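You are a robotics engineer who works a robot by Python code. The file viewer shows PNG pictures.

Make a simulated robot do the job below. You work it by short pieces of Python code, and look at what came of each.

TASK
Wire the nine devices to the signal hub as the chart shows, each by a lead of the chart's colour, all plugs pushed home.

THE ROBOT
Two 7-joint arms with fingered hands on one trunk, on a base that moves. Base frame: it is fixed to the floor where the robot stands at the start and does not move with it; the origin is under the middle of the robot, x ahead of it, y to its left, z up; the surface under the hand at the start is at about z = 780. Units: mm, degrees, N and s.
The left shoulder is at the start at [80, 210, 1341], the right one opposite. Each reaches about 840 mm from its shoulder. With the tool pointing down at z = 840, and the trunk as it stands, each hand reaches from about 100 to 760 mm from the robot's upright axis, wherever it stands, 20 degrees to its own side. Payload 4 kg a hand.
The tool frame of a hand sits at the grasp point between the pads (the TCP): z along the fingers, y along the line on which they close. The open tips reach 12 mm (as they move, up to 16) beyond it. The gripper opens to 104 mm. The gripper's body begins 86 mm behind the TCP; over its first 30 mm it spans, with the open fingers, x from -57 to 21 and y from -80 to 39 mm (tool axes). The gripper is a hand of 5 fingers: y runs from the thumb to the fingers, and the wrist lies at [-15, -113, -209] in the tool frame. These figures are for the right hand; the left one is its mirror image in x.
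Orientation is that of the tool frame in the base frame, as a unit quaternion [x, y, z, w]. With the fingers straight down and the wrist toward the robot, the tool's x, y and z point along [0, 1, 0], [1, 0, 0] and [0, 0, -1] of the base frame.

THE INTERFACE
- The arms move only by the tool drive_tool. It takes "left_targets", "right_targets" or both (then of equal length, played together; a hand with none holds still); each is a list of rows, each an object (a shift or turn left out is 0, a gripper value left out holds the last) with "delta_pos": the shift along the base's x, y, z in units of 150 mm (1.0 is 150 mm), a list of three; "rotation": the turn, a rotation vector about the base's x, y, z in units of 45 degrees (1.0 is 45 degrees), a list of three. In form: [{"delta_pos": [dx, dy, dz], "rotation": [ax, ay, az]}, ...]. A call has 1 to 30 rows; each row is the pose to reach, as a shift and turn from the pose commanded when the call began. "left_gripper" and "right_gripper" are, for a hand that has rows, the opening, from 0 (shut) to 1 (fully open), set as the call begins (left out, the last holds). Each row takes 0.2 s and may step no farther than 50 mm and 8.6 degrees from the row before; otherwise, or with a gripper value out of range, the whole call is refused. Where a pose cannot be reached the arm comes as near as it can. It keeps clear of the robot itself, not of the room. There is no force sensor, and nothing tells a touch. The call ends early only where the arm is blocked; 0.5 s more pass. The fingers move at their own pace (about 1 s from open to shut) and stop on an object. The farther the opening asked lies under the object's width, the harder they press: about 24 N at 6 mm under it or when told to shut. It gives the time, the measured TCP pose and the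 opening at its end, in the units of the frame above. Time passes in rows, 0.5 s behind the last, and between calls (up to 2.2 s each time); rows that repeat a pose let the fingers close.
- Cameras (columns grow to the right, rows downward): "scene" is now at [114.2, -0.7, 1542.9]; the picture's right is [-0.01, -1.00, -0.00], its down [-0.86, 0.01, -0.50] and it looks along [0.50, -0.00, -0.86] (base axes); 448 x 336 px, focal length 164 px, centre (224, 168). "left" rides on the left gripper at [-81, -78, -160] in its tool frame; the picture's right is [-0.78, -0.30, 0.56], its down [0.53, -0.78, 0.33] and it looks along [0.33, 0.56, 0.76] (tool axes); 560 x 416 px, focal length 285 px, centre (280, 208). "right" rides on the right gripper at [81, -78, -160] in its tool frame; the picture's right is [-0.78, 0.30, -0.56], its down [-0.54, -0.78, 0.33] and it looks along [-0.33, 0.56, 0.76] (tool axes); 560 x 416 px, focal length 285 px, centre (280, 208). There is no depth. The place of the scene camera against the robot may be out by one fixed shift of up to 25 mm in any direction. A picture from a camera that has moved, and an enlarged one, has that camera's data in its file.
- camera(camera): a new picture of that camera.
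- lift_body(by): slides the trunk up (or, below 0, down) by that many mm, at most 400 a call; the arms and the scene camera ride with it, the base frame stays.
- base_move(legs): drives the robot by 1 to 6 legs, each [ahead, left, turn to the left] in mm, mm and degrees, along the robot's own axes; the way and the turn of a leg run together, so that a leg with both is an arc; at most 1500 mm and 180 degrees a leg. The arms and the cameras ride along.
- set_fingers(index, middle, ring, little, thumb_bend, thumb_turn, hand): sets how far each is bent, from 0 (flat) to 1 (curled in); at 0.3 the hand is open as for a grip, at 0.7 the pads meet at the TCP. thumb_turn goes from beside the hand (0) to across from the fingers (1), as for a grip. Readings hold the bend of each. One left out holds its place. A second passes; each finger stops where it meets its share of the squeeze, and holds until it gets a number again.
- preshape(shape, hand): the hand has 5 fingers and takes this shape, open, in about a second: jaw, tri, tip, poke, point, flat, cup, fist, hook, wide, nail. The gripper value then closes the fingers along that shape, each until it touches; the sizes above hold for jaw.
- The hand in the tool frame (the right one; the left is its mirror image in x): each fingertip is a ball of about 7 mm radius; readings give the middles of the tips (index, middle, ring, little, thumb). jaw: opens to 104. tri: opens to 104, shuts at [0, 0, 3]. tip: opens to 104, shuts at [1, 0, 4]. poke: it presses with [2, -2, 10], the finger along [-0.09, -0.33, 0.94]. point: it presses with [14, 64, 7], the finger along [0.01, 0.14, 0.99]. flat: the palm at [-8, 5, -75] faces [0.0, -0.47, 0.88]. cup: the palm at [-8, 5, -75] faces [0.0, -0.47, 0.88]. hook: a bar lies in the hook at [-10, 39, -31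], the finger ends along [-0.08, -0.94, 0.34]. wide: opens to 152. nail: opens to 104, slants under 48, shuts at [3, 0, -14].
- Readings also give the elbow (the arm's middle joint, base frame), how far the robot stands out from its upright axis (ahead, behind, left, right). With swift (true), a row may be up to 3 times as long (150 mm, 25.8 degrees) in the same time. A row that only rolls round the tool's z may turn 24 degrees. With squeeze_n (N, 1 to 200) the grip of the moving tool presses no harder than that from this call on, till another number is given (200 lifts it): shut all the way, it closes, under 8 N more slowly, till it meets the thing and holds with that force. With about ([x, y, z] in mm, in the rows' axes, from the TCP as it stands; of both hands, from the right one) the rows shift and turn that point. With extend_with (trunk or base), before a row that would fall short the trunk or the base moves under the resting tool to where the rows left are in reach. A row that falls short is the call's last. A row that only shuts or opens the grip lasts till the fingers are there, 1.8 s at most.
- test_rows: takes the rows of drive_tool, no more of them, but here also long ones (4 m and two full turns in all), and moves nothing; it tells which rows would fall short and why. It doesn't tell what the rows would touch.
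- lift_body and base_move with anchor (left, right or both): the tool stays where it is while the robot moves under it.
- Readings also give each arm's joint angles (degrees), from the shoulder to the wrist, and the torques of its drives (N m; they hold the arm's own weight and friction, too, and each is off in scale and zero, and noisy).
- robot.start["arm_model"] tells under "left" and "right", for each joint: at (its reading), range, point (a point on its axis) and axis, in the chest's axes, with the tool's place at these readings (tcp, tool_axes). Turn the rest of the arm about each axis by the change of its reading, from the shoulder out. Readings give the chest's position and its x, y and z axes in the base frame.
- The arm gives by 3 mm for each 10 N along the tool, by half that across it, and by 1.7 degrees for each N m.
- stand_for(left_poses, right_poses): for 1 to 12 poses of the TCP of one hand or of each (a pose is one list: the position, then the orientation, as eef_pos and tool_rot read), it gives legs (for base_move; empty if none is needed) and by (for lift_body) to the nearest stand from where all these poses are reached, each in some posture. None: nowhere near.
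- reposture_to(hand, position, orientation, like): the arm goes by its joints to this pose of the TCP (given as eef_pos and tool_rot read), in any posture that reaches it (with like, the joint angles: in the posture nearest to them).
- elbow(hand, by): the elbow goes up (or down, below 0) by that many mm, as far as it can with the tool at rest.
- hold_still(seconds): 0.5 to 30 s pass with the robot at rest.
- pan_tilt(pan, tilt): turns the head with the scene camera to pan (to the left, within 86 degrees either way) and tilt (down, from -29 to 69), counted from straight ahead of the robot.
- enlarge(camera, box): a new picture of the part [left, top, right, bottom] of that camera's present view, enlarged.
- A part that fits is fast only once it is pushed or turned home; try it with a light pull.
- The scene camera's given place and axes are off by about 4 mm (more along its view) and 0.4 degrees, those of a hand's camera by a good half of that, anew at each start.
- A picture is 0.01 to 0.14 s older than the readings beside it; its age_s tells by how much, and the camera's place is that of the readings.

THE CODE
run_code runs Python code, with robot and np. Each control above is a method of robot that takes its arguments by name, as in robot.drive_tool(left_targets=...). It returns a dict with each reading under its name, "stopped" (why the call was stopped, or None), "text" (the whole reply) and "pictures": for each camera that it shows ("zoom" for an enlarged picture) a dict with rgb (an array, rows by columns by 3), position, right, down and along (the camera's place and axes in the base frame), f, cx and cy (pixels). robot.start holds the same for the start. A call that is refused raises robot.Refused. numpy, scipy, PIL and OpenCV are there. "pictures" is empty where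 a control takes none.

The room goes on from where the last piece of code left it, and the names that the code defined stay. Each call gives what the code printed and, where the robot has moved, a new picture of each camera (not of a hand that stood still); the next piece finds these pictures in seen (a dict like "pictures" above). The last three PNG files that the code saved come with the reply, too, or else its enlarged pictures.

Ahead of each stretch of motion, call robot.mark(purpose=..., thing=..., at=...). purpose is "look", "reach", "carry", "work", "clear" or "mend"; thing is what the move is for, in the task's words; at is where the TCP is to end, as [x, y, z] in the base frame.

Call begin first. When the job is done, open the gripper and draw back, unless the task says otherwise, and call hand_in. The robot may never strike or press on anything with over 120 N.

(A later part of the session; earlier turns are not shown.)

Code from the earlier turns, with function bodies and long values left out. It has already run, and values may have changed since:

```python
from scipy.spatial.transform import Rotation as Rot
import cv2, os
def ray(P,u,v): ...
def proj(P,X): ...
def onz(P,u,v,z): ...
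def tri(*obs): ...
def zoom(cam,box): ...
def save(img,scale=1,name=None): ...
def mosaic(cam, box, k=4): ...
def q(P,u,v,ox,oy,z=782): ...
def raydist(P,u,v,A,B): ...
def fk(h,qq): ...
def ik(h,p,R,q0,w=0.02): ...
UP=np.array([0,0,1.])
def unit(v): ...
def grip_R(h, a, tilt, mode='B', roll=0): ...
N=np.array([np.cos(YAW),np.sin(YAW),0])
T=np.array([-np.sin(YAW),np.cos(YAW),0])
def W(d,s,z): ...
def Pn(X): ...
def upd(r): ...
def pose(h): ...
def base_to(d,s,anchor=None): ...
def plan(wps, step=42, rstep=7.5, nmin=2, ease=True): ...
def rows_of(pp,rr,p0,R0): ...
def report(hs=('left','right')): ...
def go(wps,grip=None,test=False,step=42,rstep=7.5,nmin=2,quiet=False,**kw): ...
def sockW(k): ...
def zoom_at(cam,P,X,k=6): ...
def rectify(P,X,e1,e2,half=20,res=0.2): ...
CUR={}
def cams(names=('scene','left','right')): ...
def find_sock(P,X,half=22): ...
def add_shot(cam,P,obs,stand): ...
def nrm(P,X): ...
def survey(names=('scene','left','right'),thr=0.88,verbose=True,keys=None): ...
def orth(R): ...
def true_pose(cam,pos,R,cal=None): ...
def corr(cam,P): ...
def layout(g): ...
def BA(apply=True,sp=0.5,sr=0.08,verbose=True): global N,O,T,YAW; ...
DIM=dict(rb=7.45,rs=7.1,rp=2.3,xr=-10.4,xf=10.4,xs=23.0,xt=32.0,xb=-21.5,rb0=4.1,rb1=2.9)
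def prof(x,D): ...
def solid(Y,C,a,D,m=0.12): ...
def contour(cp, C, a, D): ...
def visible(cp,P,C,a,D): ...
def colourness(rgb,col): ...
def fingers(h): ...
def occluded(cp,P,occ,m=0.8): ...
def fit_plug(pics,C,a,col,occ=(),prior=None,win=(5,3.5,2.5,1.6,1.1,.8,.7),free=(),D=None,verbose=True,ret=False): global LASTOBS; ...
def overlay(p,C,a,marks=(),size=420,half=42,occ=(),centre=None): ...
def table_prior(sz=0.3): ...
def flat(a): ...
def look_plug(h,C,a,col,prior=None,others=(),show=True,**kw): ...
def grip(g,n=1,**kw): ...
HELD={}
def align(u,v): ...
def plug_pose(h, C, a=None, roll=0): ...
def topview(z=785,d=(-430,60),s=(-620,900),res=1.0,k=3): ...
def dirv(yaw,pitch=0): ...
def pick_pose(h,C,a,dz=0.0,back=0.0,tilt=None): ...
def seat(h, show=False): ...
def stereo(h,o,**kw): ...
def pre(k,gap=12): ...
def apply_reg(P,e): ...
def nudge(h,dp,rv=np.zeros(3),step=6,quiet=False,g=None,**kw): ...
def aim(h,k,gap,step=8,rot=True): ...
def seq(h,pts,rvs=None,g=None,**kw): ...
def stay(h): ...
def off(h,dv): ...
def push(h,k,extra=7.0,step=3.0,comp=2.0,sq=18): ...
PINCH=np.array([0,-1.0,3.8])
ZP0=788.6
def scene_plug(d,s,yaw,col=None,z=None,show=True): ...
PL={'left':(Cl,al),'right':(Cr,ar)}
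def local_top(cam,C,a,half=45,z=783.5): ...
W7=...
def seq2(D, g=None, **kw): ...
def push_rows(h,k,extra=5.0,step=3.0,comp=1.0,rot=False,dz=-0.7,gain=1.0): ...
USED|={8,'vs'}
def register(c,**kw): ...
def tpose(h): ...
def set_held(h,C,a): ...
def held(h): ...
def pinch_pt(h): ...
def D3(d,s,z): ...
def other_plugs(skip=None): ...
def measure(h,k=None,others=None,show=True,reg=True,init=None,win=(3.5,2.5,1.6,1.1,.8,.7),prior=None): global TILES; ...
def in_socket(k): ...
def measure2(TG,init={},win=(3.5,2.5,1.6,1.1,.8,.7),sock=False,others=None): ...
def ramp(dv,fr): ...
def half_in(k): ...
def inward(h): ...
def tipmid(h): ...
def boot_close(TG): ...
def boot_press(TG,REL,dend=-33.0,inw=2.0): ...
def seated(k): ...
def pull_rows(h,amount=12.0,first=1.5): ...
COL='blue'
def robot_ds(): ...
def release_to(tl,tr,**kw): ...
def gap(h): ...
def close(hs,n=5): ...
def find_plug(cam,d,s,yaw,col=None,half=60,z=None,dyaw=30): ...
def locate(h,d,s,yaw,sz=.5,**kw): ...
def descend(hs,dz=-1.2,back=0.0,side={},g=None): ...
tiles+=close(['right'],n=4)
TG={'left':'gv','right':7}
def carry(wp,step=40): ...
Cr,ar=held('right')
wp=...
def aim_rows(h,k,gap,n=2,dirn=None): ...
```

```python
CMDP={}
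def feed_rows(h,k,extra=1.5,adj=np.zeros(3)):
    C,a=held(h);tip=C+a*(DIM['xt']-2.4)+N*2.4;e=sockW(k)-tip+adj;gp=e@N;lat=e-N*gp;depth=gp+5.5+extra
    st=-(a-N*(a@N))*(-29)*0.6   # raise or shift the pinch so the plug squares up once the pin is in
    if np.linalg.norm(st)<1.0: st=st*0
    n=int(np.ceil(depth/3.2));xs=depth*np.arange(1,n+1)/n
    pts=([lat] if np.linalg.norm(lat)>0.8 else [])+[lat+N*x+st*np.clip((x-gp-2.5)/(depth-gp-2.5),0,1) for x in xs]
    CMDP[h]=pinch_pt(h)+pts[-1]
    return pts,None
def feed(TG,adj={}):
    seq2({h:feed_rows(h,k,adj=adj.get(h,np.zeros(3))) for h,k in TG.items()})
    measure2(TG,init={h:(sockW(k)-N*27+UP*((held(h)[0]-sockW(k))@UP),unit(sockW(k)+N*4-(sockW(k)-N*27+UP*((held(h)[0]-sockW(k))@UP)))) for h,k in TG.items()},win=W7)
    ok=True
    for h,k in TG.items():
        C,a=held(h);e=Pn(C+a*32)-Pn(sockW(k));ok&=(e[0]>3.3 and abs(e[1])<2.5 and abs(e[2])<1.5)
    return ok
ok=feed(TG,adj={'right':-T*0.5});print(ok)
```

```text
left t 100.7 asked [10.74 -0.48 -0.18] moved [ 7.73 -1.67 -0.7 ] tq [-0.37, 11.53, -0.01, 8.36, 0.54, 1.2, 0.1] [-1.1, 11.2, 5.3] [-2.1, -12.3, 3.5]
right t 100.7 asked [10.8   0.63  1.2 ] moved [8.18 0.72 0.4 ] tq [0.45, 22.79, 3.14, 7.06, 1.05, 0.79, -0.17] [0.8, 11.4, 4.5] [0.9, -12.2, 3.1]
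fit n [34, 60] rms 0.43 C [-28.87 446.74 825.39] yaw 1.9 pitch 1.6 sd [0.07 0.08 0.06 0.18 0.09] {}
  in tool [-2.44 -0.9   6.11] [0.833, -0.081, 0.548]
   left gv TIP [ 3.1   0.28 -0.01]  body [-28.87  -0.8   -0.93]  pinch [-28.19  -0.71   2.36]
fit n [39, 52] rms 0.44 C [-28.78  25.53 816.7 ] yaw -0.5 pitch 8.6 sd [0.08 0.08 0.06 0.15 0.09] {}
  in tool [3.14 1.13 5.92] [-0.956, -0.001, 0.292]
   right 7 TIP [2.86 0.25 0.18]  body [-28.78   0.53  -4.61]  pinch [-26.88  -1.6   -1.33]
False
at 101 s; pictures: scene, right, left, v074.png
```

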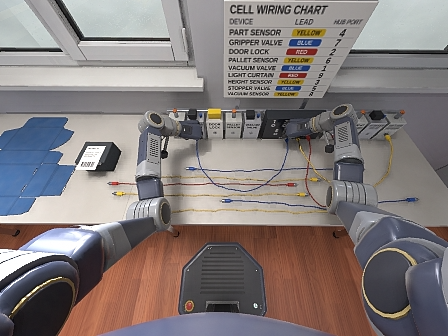

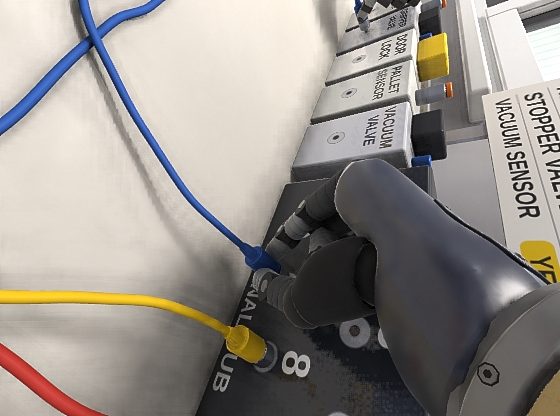

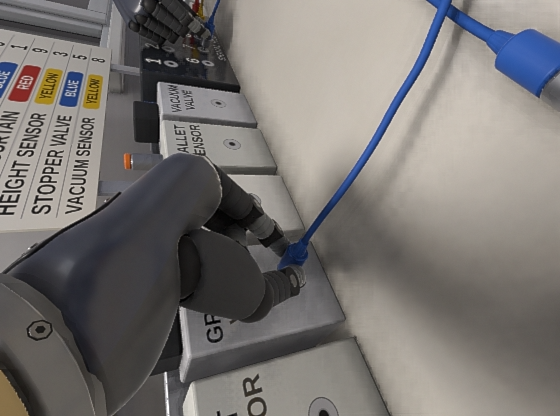

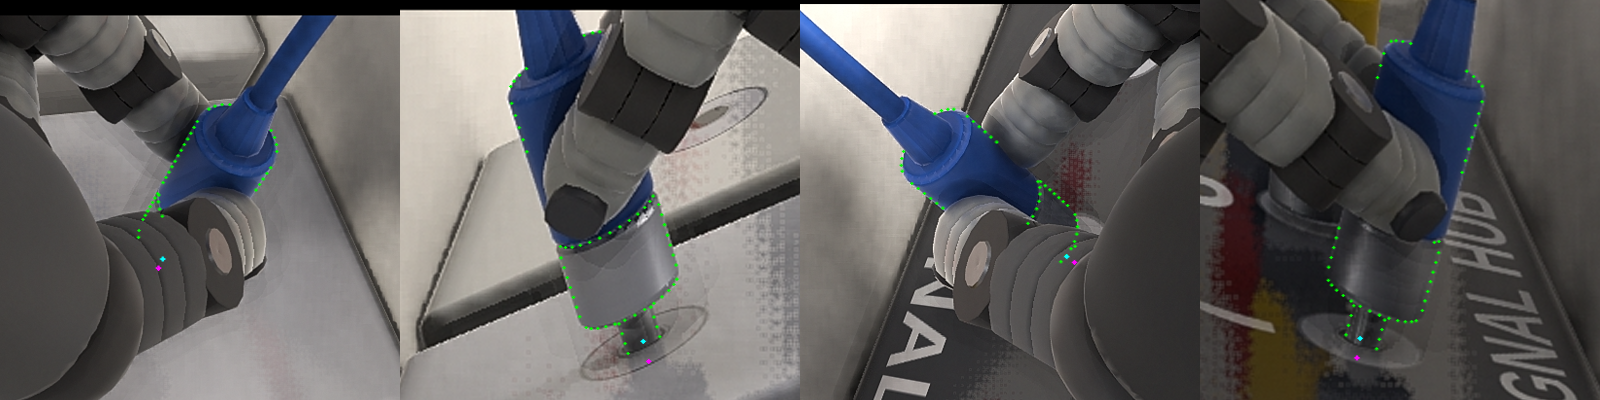

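```python
dl=D3(4,0.8,0.3);dr=D3(4,0.3,3.2)
r=seq2({'left':([dl*.5,dl],None),'right':([D3(1.5,0,2),dr],None)});CMDP['left']+=dl;CMDP['right']+=dr
measure2(TG,win=W7)
```

```text
left t 101.5 asked [4.  0.8 0.3] moved [ 1.08  1.58 -0.5 ] tq [0.23, 12.43, 0.31, 8.69, 0.54, 1.68, -0.05] [-1.6, 11.1, 5.4] [-1.4, -10.8, 3.0]
right t 101.5 asked [4.  0.3 3.2] moved [1.89 2.2  3.5 ] tq [-0.21, 26.21, 3.54, 7.55, 1.39, 1.67, -0.39] [0.8, 9.5, 2.3] [2.5, -10.7, 1.3]
fit n [33, 56] rms 0.42 C [-28.17 447.95 825.74] yaw -0.5 pitch 0.9 sd [0.07 0.09 0.07 0.18 0.1 ] {}
  in tool [-3.01 -0.37  5.6 ] [0.827, -0.039, 0.561]
   left gv TIP [ 3.82  0.13 -0.08]  body [-28.17   0.42  -0.58]  pinch [-26.71   1.     2.61]
fit n [32, 56] rms 0.49 C [-27.89  26.17 819.67] yaw -1.0 pitch 3.1 sd [0.08 0.09 0.06 0.17 0.09] {}
  in tool [ 3.58 -1.4   6.2 ] [-0.925, -0.011, 0.38]
   right 7 TIP [4.06 0.62 0.1 ]  body [-27.89   1.17  -1.65]  pinch [-25.68   1.58   2.06]
at 101 s; pictures: scene, right, v075.png
```

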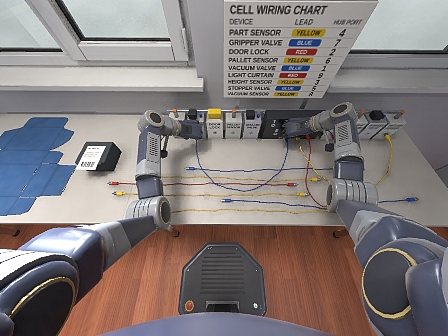

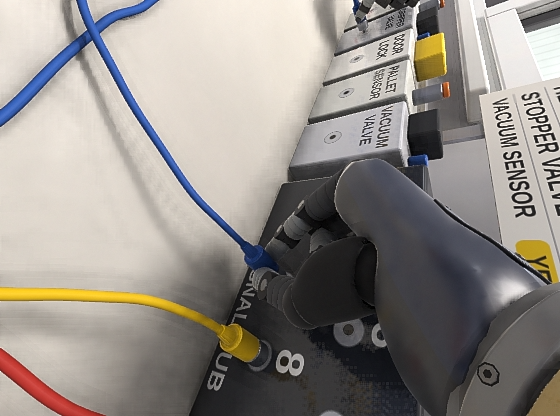

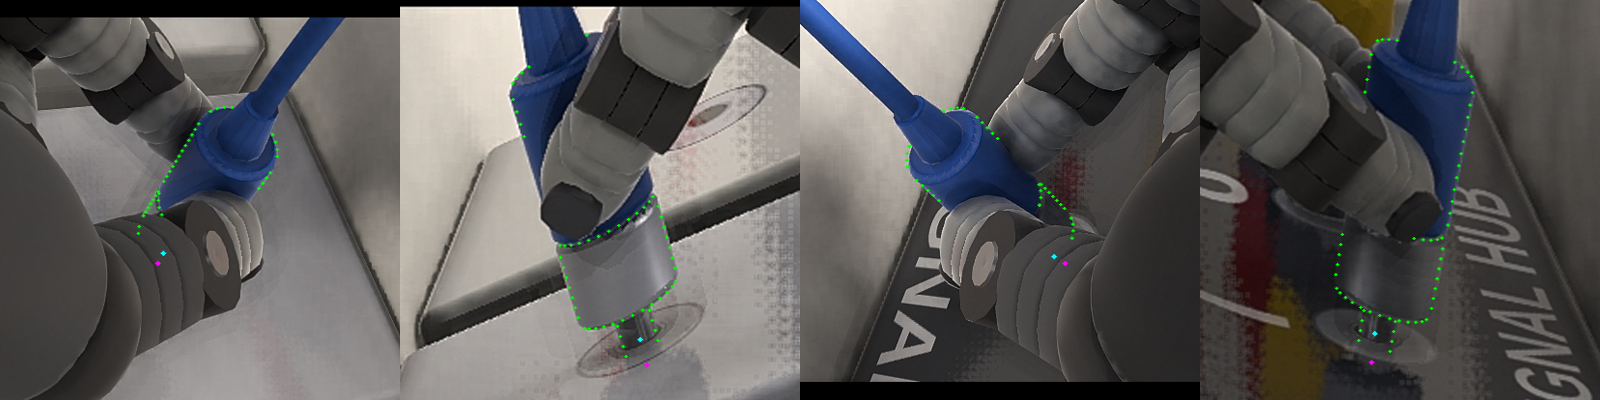

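```python
dl=D3(3.5,0.3,0);dr=D3(1.5,-0.8,0)
r=seq2({'left':([dl],None),'right':([dr],None)});CMDP['left']+=dl;CMDP['right']+=dr
def to_boot(TG):
    D={}
    for h,k in TG.items():
        p,R=tpose(h);rv=Rot.from_matrix(grip_R(h,N,38)@R.T).as_rotvec()
        if np.degrees(np.linalg.norm(rv))<6: rv=rv*0
        Q=Rot.from_rotvec(rv).as_matrix();dv=sockW(k)+D3(-46.3,0,-3.2)-CMDP[h]-(Q@R@PINCH-R@PINCH)
        D[h]=([-N*6,dv*.65,dv],[rv*.15,rv*.6,rv]) if np.degrees(np.linalg.norm(rv))<17 else ([-N*6,dv*.45,dv*.75,dv],[rv*.1,rv*.4,rv*.7,rv])
    seq2(D,g=0.22,squeeze_n=10)
    measure2(TG,init={h:half_in(k) for h,k in TG.items()},sock=True,win=W7)
measure2(TG)
if all((held(h)[0]-sockW(k))@N>-28.0 for h,k in TG.items()): to_boot(TG)
```

```text
left t 102.0 asked [3.5 0.3 0. ] moved [3.46 0.52 0.2 ] tq [0.52, 13.71, -0.04, 9.17, 0.49, 2.67, -0.24] [-1.6, 11.1, 5.4] [-3.1, -11.0, 2.8]
right t 102.0 asked [ 1.5 -0.8  0. ] moved [ 0.54 -0.22  0.1 ] tq [-0.27, 27.15, 3.8, 8.57, 1.42, 2.04, -0.36] [0.8, 9.5, 2.3] [2.5, -10.7, 1.3]
fit n [35, 49] rms 0.44 C [-26.63 447.83 824.99] yaw -0.3 pitch 2.2 sd [0.09 0.08 0.06 0.19 0.09] {}
  in tool [-5.06  0.59  4.99] [0.842, -0.043, 0.537]
   left gv TIP [ 5.34  0.12 -0.08]  body [-26.63   0.29  -1.34]  pinch [-23.08   1.73   2.52]
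fit n [28, 57] rms 0.42 C [-27.46  25.58 819.77] yaw -3.5 pitch 2.5 sd [0.08 0.09 0.06 0.19 0.09] {}
  in tool [ 3.95 -1.53  6.46] [-0.918, -0.06, 0.391]
   right 7 TIP [ 4.45 -1.35 -0.14]  body [-27.46   0.58  -1.55]  pinch [-25.05   1.12   2.56]
left t 103.1 asked [-29.26  -1.88  -6.58] moved [-23.44  -1.49  -5.1 ] tq [-0.7, 9.28, -0.8, 7.65, 0.49, 0.22, 0.19] [-1.6, 19.7, 4.6] [-0.8, -19.6, 3.2]
right t 103.1 asked [-28.64   1.7   -7.24] moved [-22.63  -0.15  -5.1 ] tq [0.04, 17.66, 2.25, 5.72, 0.92, 0.18, 0.06] [-0.2, 17.5, 4.6] [0.8, -19.2, 4.0]
fit n [27, 66] rms 0.43 C [-26.89 448.03 824.21] yaw -1.5 pitch 3.3 sd [0.08 0.08 0.05 0.17 0.1 ] {}
  in tool [16.33 -2.02 15.2 ] [0.849, -0.018, 0.528]
   left gv TIP [ 5.05 -0.34 -0.28]  body [-26.89   0.5   -2.11]  pinch [-46.83   0.37  -2.2 ]
fit n [33, 62] rms 0.46 C [-27.57  25.13 818.41] yaw 0.2 pitch 5.3 sd [0.08 0.09 0.06 0.15 0.1 ] {}
  in tool [-15.58  -2.66  15.8 ] [-0.838, 0.01, 0.546]
   right 7 TIP [4.29 0.25 0.07]  body [-27.57   0.13  -2.9 ]  pinch [-47.23   1.92  -3.17]
at 103 s; pictures: scene, right, left, v076.png, v077.png
```

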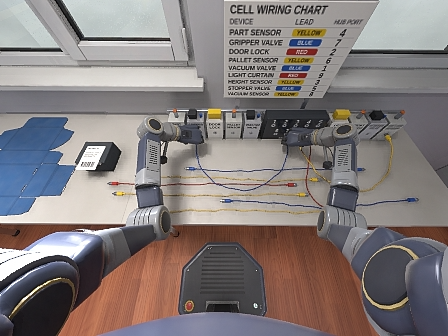

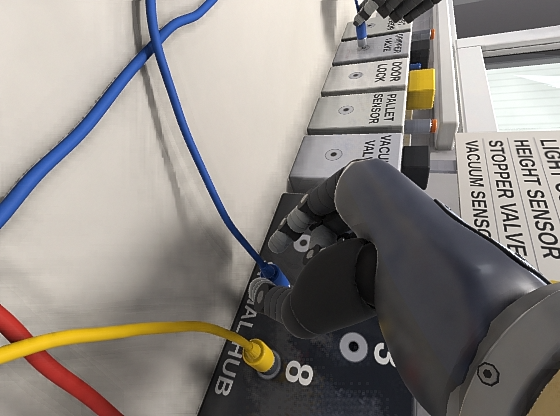

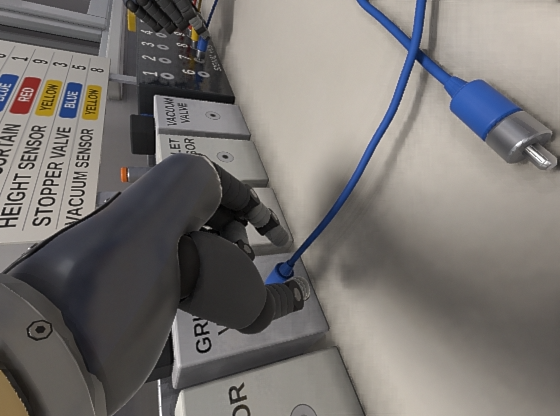

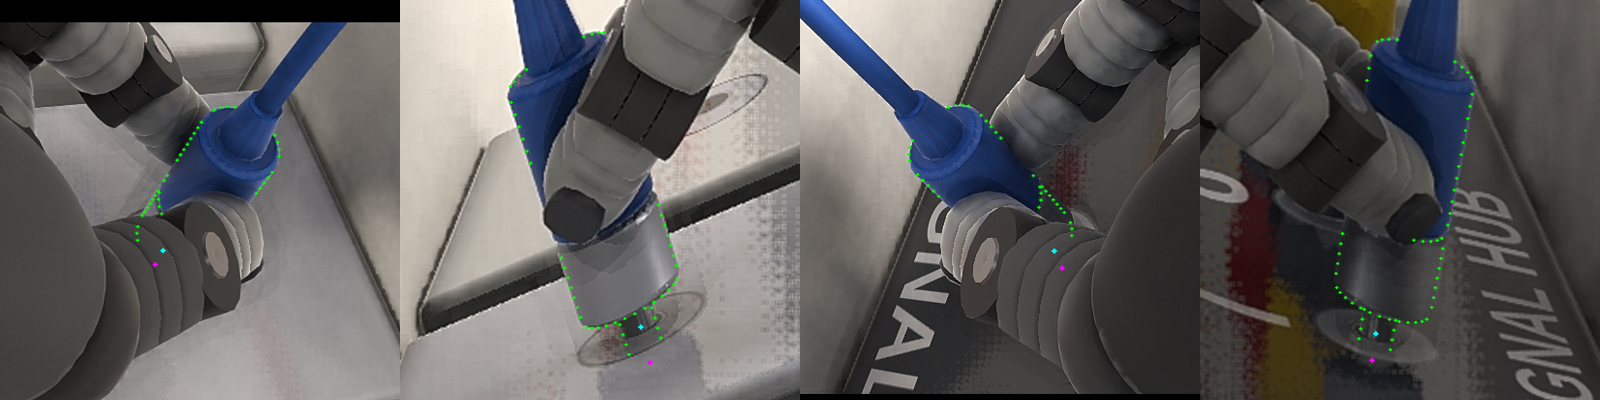

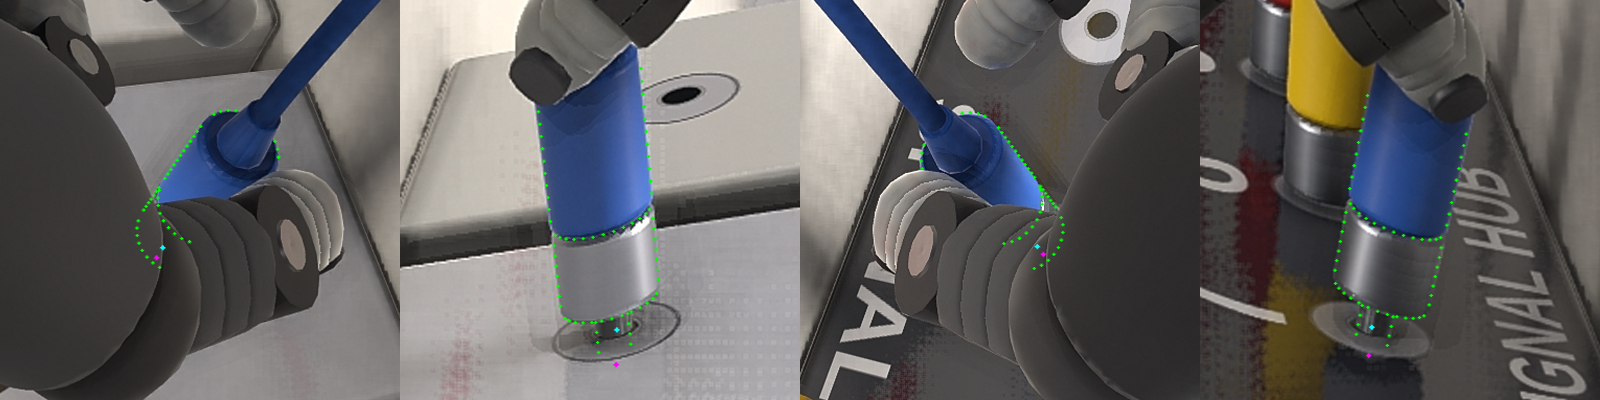

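```python
def boot_press(TG,REL,dend=-31.5,inw=0.0):
    D={}
    for h,k in TG.items():
        m=tipmid(h)[1]+1
        e=N*dend+inward(h)*(inw-0.7*m)+UP*0.0-REL[h];ax=e@N;zz=e@UP;lat=e@T
        fr=[.2,.45,.65,.85,1]
        D[h]=([N*ax*f+UP*zz*min(1,.4+f)+T*lat*min(1,.4+f) for f in fr],None)
    seq2(D)
def press(TG):
    REL=boot_close(TG);boot_press(TG,REL)
    measure2(TG,init={h:(sockW(k)-N*24,N) for h,k in TG.items()},sock=True,win=W7)
    return all((held(h)[0]-sockW(k))@N>-23.1 for h,k in TG.items())
USED|={'gv',7}
ok=press(TG);print(ok)
```

```text
left t 104.2 asked [ 0.98  0.62 -1.3 ] moved [ 1.65  1.16 -1.9 ] tq [-0.73, 9.1, -0.38, 7.67, 0.45, 0.11, 0.22] [-1.0, 5.1, 5.1] [0.6, -11.5, 3.1]
right t 104.2 asked [ 0.74 -1.86 -1.79] moved [ 1.26 -2.34 -3.3 ] tq [0.22, 16.77, 2.03, 6.43, 0.84, 0.26, 0.09] [1.5, 9.1, 4.1] [0.4, -11.3, 2.7]
left t 105.7 asked [14.35 -2.53  3.51] moved [ 7.14 -4.49  1.8 ] tq [-0.03, 13.33, -0.44, 10.02, 0.73, 2.68, -0.24] [-4.0, 4.2, 4.2] [-4.0, -11.9, 4.5]
right t 105.7 asked [14.99  0.01  4.97] moved [7.18 0.67 4.5 ] tq [-0.16, 23.86, 3.64, 8.91, 1.39, 2.31, -0.64] [1.1, 6.3, 4.0] [3.0, -10.2, 2.8]
fit n [8, 61] rms 0.40 C [-23.51 447.56 824.31] yaw 0.3 pitch 3.2 sd [0.11 0.13 0.06 0.2  0.11] {}
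  in tool [12.12 -4.82 10.95] [0.852, -0.048, 0.521]
   left gv TIP [ 8.44  0.2  -0.24]  body [-23.51   0.02  -2.01]  pinch [-37.69  -3.2   -3.  ]
fit n [8, 63] rms 0.40 C [-22.66  24.92 820.5 ] yaw -0.3 pitch 1.8 sd [0.09 0.15 0.06 0.22 0.12] {}
  in tool [-12.58  -0.51  13.38] [-0.809, -0.004, 0.588]
   right 7 TIP [ 9.32 -0.22  0.21]  body [-22.66  -0.08  -0.82]  pinch [-38.47  -0.55  -0.97]
False
at 106 s; pictures: scene, right, left, v078.png
```

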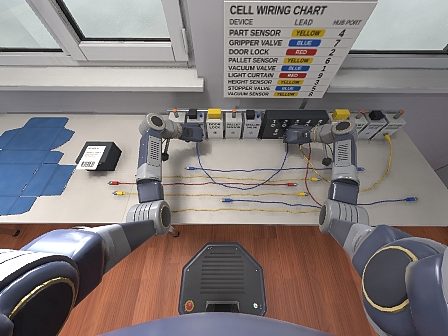

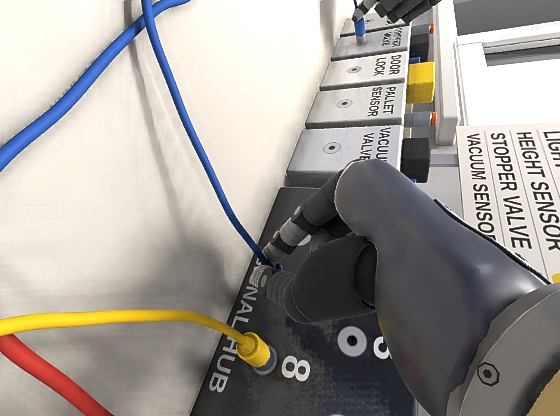

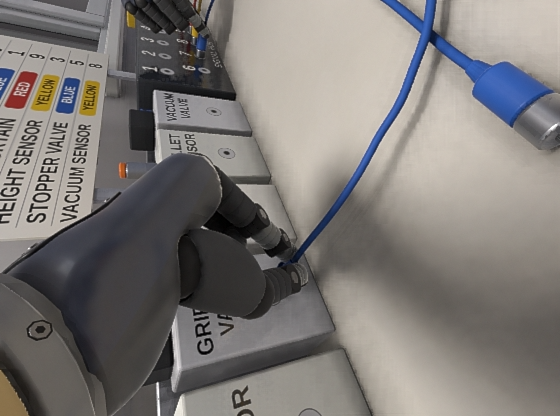

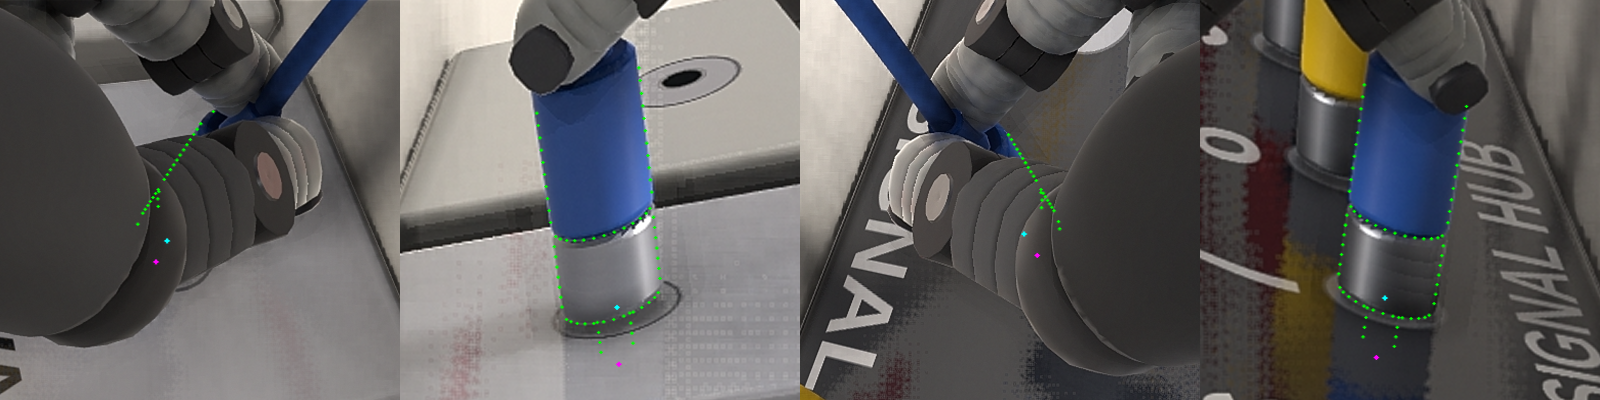

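```python
def finish(TG,amount=11.5):
    D={}
    for h,k in TG.items():
        e=held(h)[0]-sockW(k);d=e@N;lat=-(e-N*d)*1.4;add=1.0 if d>-22.9 else 3.0;o=inward(h)*0.6
        D[h]=([lat+N*add*.5,lat+N*add,lat+N*add*.3-N*3,lat-N*amount*.7+o,lat-N*amount+o],None)
    seq2(D)
    measure2(TG,init={h:seated(k) for h,k in TG.items()},sock=True)
    return all((held(h)[0]-sockW(k))@N>-23.1 for h,k in TG.items())
print(finish(TG));save(topview())
```

```text
left t 107.1 asked [-11.5   -0.63   2.82] moved [-0.66  1.72  3.8 ] tq [-0.88, 7.82, -0.87, 7.95, 0.66, -0.88, 0.38] [-4.0, 4.2, 4.2] [-2.1, -12.0, 3.8]
right t 107.1 asked [-11.5    0.71   1.14] moved [-0.99 -0.15  1.  ] tq [1.34, 16.25, 2.43, 6.31, 0.73, -0.1, 0.08] [1.1, 6.3, 4.0] [1.1, -9.6, 3.1]
fit n [5, 64] rms 0.40 C [-22.36 447.81 826.61] yaw -1.1 pitch -0.6 sd [0.11 0.15 0.05 0.22 0.1 ] {}
  in tool [11.58 -2.93 14.28] [0.809, -0.021, 0.587]
   left gv TIP [ 9.64 -0.36 -0.04]  body [-22.36   0.27   0.29]  pinch [-37.93  -1.03   2.14]
fit n [10, 62] rms 0.38 C [-22.34  24.9  821.38] yaw 0.2 pitch 0.2 sd [0.08 0.15 0.06 0.21 0.12] {}
  in tool [-12.66  -1.49  14.61] [-0.787, 0.009, 0.617]
   right 7 TIP [9.66 0.01 0.18]  body [-22.34  -0.1    0.07]  pinch [-38.97   0.49   0.71]
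True
at 107 s; pictures: scene, left, v079.png, v080.png
```

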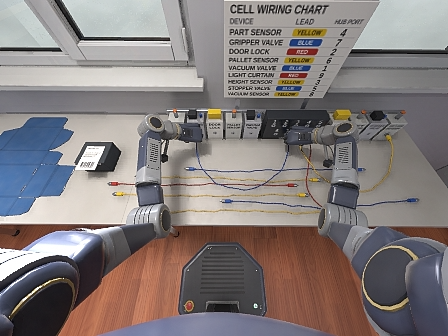

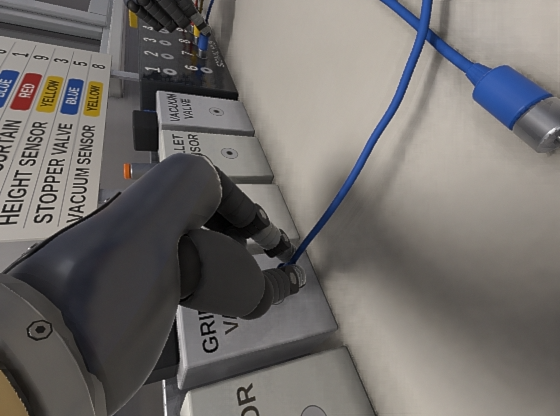

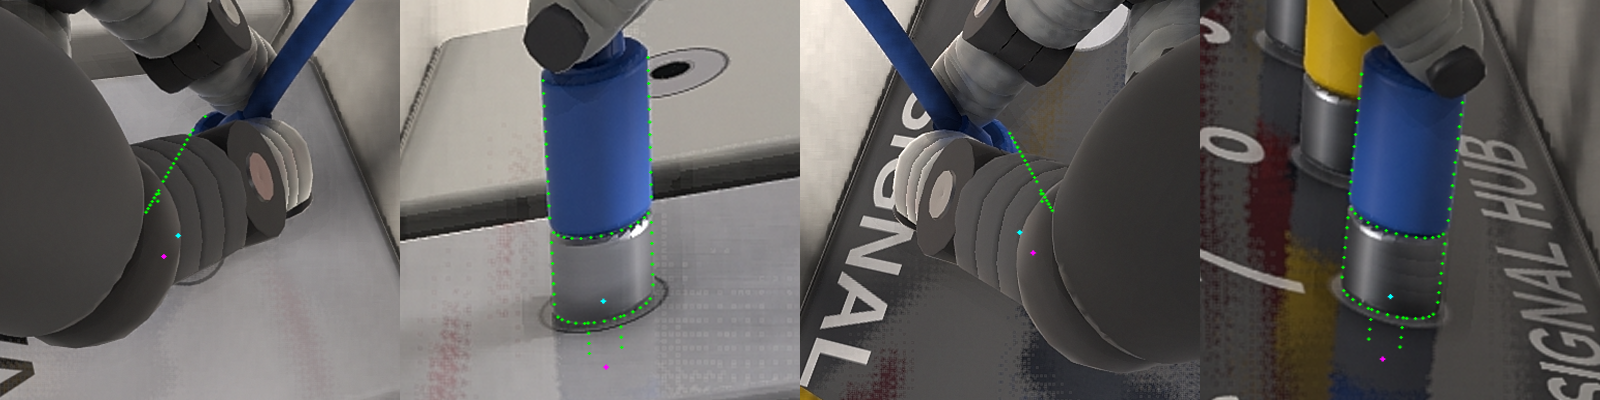

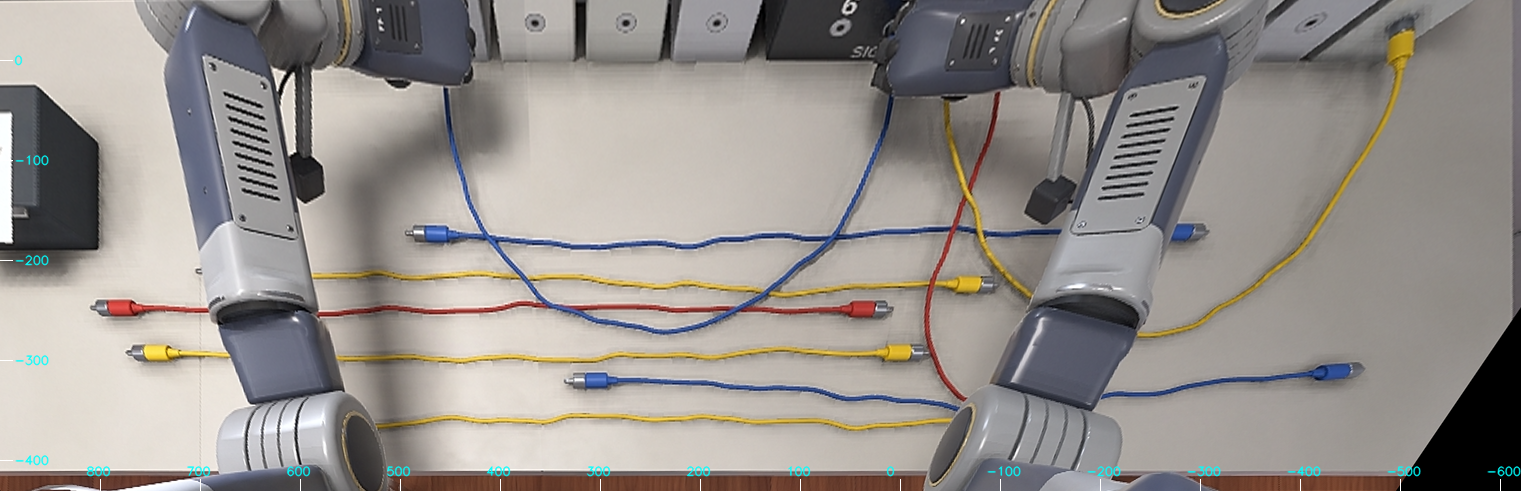

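```python
COL='blue'
C,a_=find_plug('scene',-175,465,90,half=20);Cl,al,t1=scene_plug(*Pn(C)[:2],90)
pl,Rl=pick_pose('left',Cl,al);pr,Rr=pick_pose('right',W(-175,15,ZP0),-T)
robot.mark(purpose='reach',thing='second blue lead',at=pl.tolist())
r=release_to((pl+UP*60,Rl),(pr+UP*95,Rr))
if r:
    C,a_,tl=look_plug('left',Cl,al,COL,prior=table_prior(.5),win=(8,6,4,2.5,1.6,1.1,.8));PL['left']=(C,a_)
    save(np.hstack([cv2.resize(t1,(420,420))]+tl+[cv2.resize(local_top('left',C,a_),(420,420))]))
```

```text
found 0.99 [-177.   461.   788.6]
fit n [80] rms 0.34 C [-175.89  462.56  788.59] yaw 86.7 pitch -0.1 sd [0.23 0.14 0.3  0.27 0.2 ] {}
13 rows: every row is in reach
left fingertips at the last pose, as now bent (base frame): [[583.0, 372.0, 846.0], [571.0, 343.0, 903.0], [571.0, 352.0, 918.0], [570.0, 358.0, 929.0], [568.0, 376.0, 848.0]]
right fingertips at the last pose, as now bent (base frame): [[523.0, -66.0, 883.0], [519.0, -33.0, 938.0], [515.0, -41.0, 953.0], [513.0, -46.0, 965.0], [506.0, -64.0, 884.0]]
left t 110.2 dsz [-179.74  458.    852.3 ] w 30.0 q [-38.0, 14.0, 4.0, 91.0, -50.0, -85.0, 12.0]
right t 110.2 dsz [-176.55   19.24  888.3 ] w 31.1 q [20.0, 9.0, -27.0, 106.0, -34.0, -77.0, -8.0]
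  err left [-4.71 -2.06  0.79] [-0.05  0.09  0.14]
  err right [-2.55  1.8   1.79] [ 0.21  0.16 -0.01]
fit n [72] rms 0.37 C [-175.35  462.28  788.51] yaw 87.7 pitch -0.1 sd [0.35 0.47 0.4  0.14 0.15] {}
  in tool [-37.44   4.23  51.84] axis [0.767, -0.014, 0.642] tips [ 0.1 23.2  4.3] [  0.3 -24.1   3.4]
at 110 s; pictures: scene, right, left, v081.png
```

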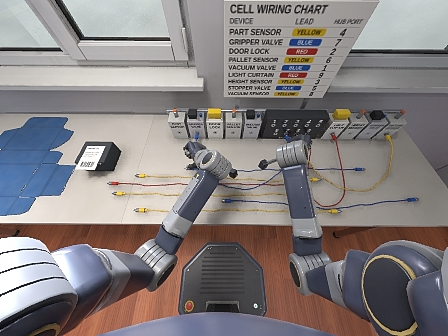

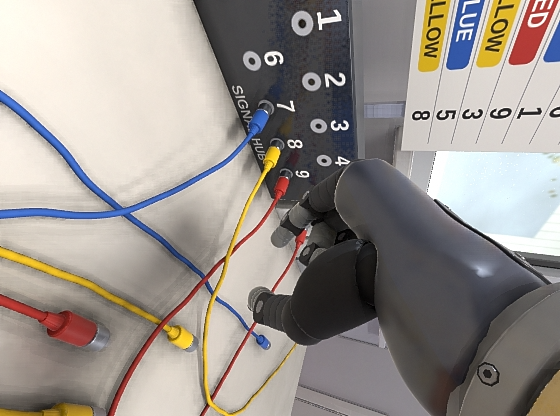

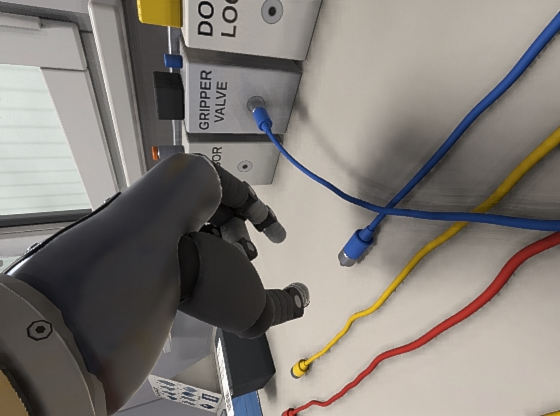

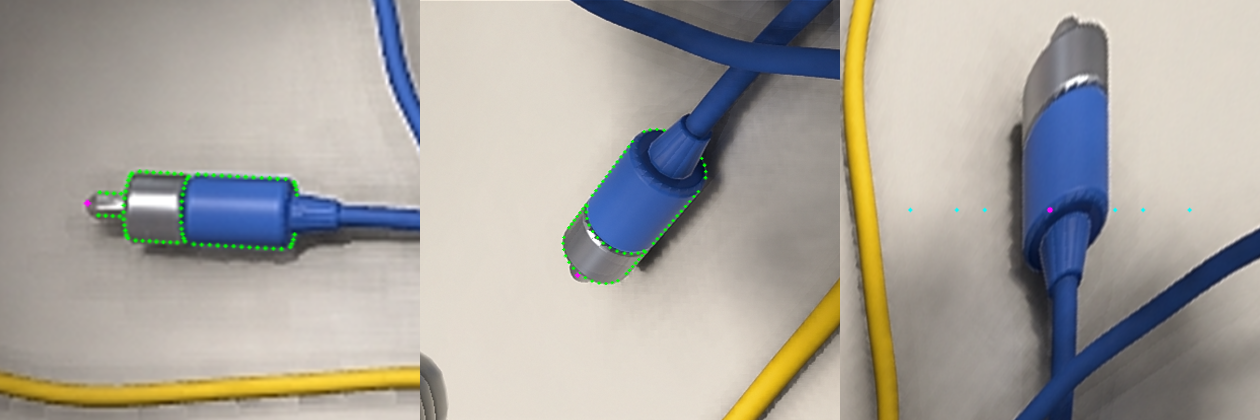

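```python
tiles=descend(['left'],back=2.0,g={'left':0.24})
tiles+=close(['left'],n=4);save(np.hstack(tiles))
Cl,al=held('left')
wp={'left':[plug_pose('left',Cl+UP*15+T*8,al),plug_pose('left',W(-165,640,830),dirv(88,0)),plug_pose('left',W(-160,738,893),dirv(88,5))]}
robot.mark(purpose='carry',thing='second blue lead',at=wp['left'][-1][0].tolist())
if 21<gap('left')<28.5:
    r=go(wp,step=28);print(gap('left'))
    save(topview())
```

```text
left t 111.3 dsz [-174.55  457.77  789.9 ] w 23.2 q [-38.0, 13.0, 4.0, 81.0, -51.0, -78.0, 21.0]
  err left [-0.02 -0.03 -0.33] [ 0.04  0.04 -0.45]
fit n [63] rms 0.32 C [-175.02  463.78  788.78] yaw 87.0 pitch -0.0 sd [0.65 0.89 0.45 0.23 0.2 ] {}
  in tool [ 3.86 -0.76  4.7 ] axis [0.766, 0.005, 0.642] tips [-0.5 18.8  3.9] [  0.9 -20.4   3.5]
  pinch - plug [-0.42 -3.52 -1.79]  vs earlier [-0.08 -2.02 -1.52]
left t 112.6 dsz [-173.54  457.11  791.9 ] w 0.7 q [-38.0, 13.0, 4.0, 81.0, -51.0, -78.0, 21.0]
fit n [34] rms 0.35 C [-170.66  460.98  787.97] yaw 87.5 pitch -0.1 sd [0.92 1.15 0.59 0.64 0.47] {}
  in tool [0.54 2.7  5.58] axis [0.765, -0.002, 0.644] tips [-0.1 13.7  5.6] [ 1.5 -9.9  3.8]
  gap 23.6
left t 115.5 dsz [-162.18  736.47  895.9 ] w 0.4 q [-9.0, 13.0, 27.0, 102.0, -24.0, -63.0, -36.0]
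  err left [-2.74  2.24 -1.67] [-0.28  0.09  0.04]
24.6
at 115 s; pictures: scene, left, v082.png, v083.png
```

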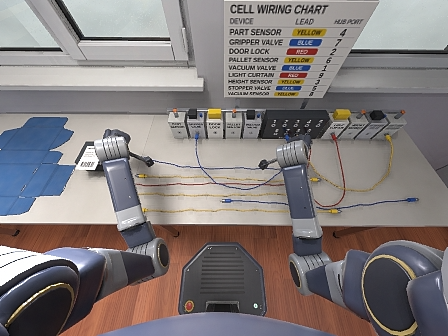

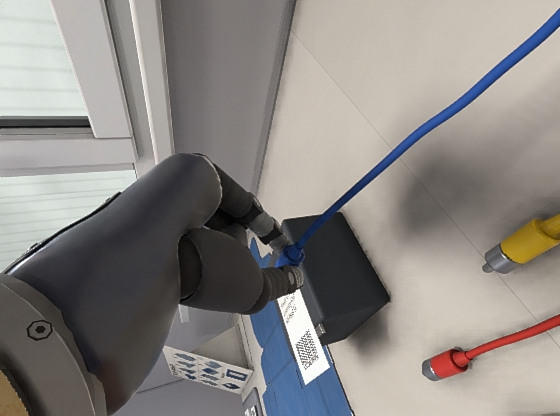

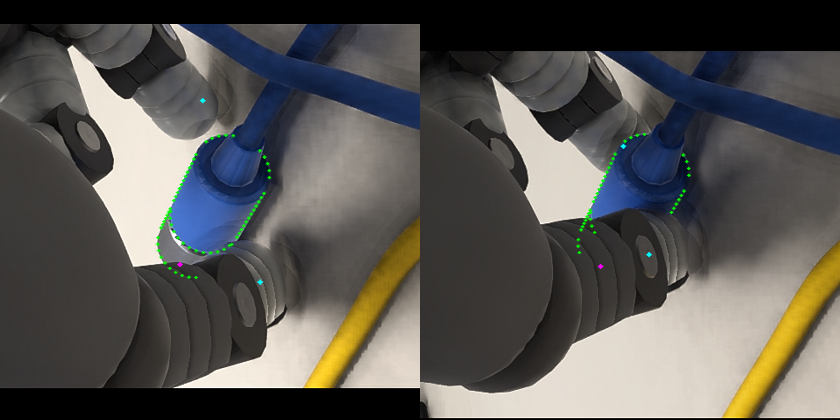

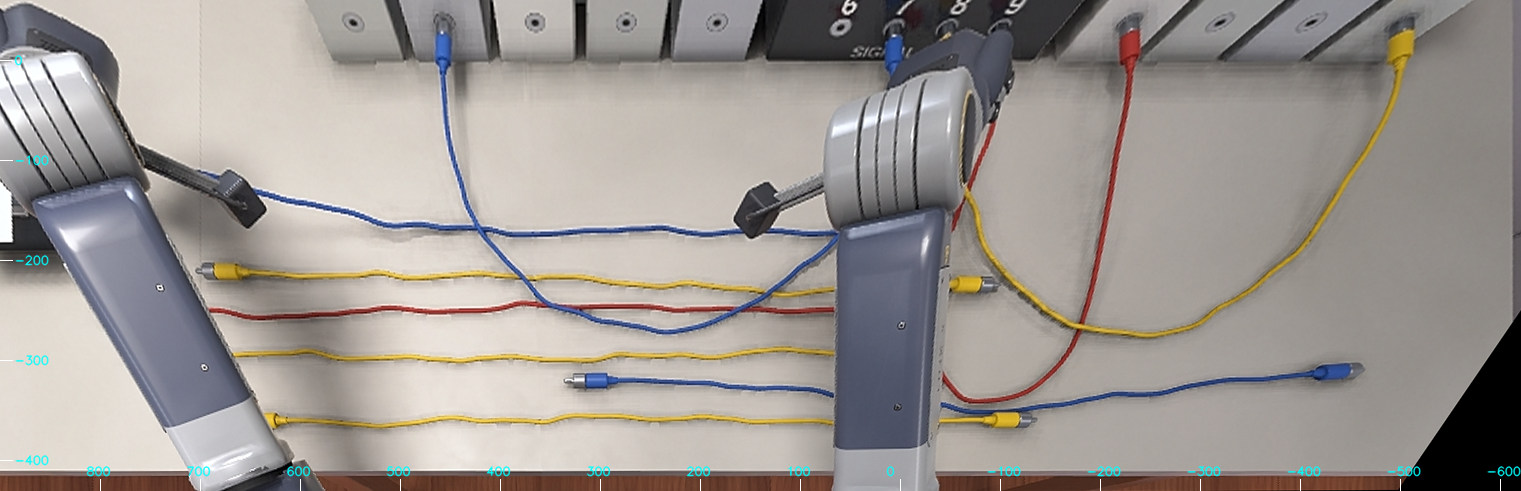

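```python
save(np.hstack(locate('right',-172,10,-90,half=40)+[cv2.resize(CUR['right']['rgb'],(565,420))]))
```

```text
found 1.0 [-172.    26.   788.6]
fit n [72] rms 0.38 C [-171.58   25.9   788.34] yaw -89.4 pitch -0.4 sd [0.14 0.43 0.41 0.13 0.17] {}
  in tool [69.01  4.71 70.98] axis [-0.761, 0.011, 0.649] tips [-0.3 22.4  3.8] [ -0.4 -24.3   2.3]
at 115 s; pictures: v084.png
```

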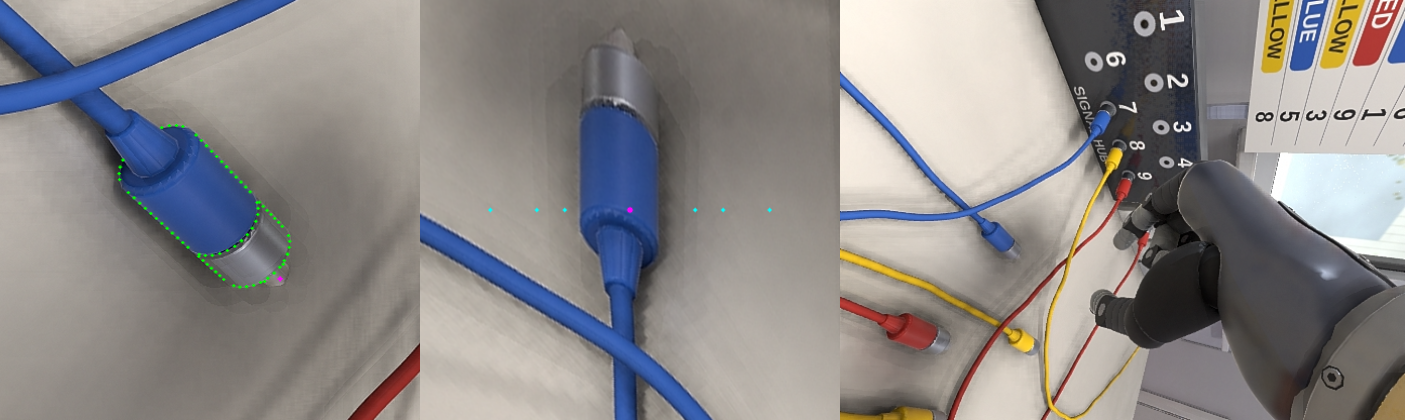

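```python
robot.mark(purpose='reach',thing='second blue lead',at=PL['right'][0].tolist())
tiles=descend(['right'],back=2.0,g={'right':0.24})
tiles+=close(['right'],n=4);save(np.hstack(tiles))
Cl,al=held('left');Cr,ar=held('right')
wp={'left':[plug_pose('left',Cl-N*5,al),plug_pose('left',W(-240,730,900),dirv(85,3)),plug_pose('left',W(-315,722,925),dirv(75,3))],
    'right':[plug_pose('right',Cr+UP*22-T*5,ar),plug_pose('right',W(-245,5,865),dirv(-85)),plug_pose('right',W(-315,-3,920),dirv(-75))]}
robot.mark(purpose='carry',thing='second blue lead',at=wp['right'][-1][0].tolist())
if 21<gap('right')<28.5 and carry(wp,35): save(mosaic('scene',[150,125,330,235],6))
```

```text
right t 116.9 dsz [-171.66   30.49  791.1 ] w 24.2 q [19.0, 3.0, -27.0, 92.0, -40.0, -61.0, 4.0]
  err right [-1.03  0.16  1.01] [-0.04 -0.36  0.19]
fit n [62] rms 0.43 C [-171.66   27.44  788.16] yaw -88.1 pitch -0.9 sd [0.34 1.1  0.47 0.24 0.22] {}
  in tool [-0.47 -0.06  4.21] axis [-0.76, 0.019, 0.649] tips [-0.3 17.9  3.2] [ -1.1 -19.5   3.2]
  pinch - plug [-0.95  0.61  0.01]  vs earlier [-1.03  2.16 -0.18]
right t 118.2 dsz [-171.07   30.58  793.5 ] w 6.1 q [19.0, 3.0, -27.0, 92.0, -40.0, -61.0, 4.0]
fit n [35] rms 0.47 C [-167.55   25.84  787.97] yaw -86.5 pitch 0.1 sd [0.5  1.51 0.66 0.38 0.37] {}
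  in tool [-0.14  3.39  7.34] axis [-0.769, 0.044, 0.637] tips [-0.2 11.4  4.2] [  0.1 -12.    3.3]
  gap 23.4
7 rows: every row is in reach
left fingertips at the last pose, as now bent (base frame): [[498.0, 646.0, 925.0], [470.0, 622.0, 977.0], [472.0, 630.0, 995.0], [473.0, 636.0, 1006.0], [477.0, 656.0, 927.0]]
right fingertips at the last pose, as now bent (base frame): [[388.0, -64.0, 917.0], [371.0, -39.0, 968.0], [369.0, -47.0, 984.0], [368.0, -53.0, 995.0], [364.0, -64.0, 919.0]]
left t 120.9 dsz [-314.73  719.4   931.6 ] w 0.1 q [-4.0, -19.0, 34.0, 134.0, 10.0, -66.0, -53.0]
right t 120.9 dsz [-317.4    -0.33  921.  ] w 3.3 q [28.0, -22.0, -12.0, 138.0, -11.0, -67.0, -44.0]
  err left [0.53 1.04 1.9 ] [ 0.29 -0.19  0.13]
  err right [-2.27 -1.18 -3.94] [ 0.05  0.36 -0.37]
gaps 23.7 23.9
at 121 s; pictures: scene, right, left, v085.png, v086.png
```

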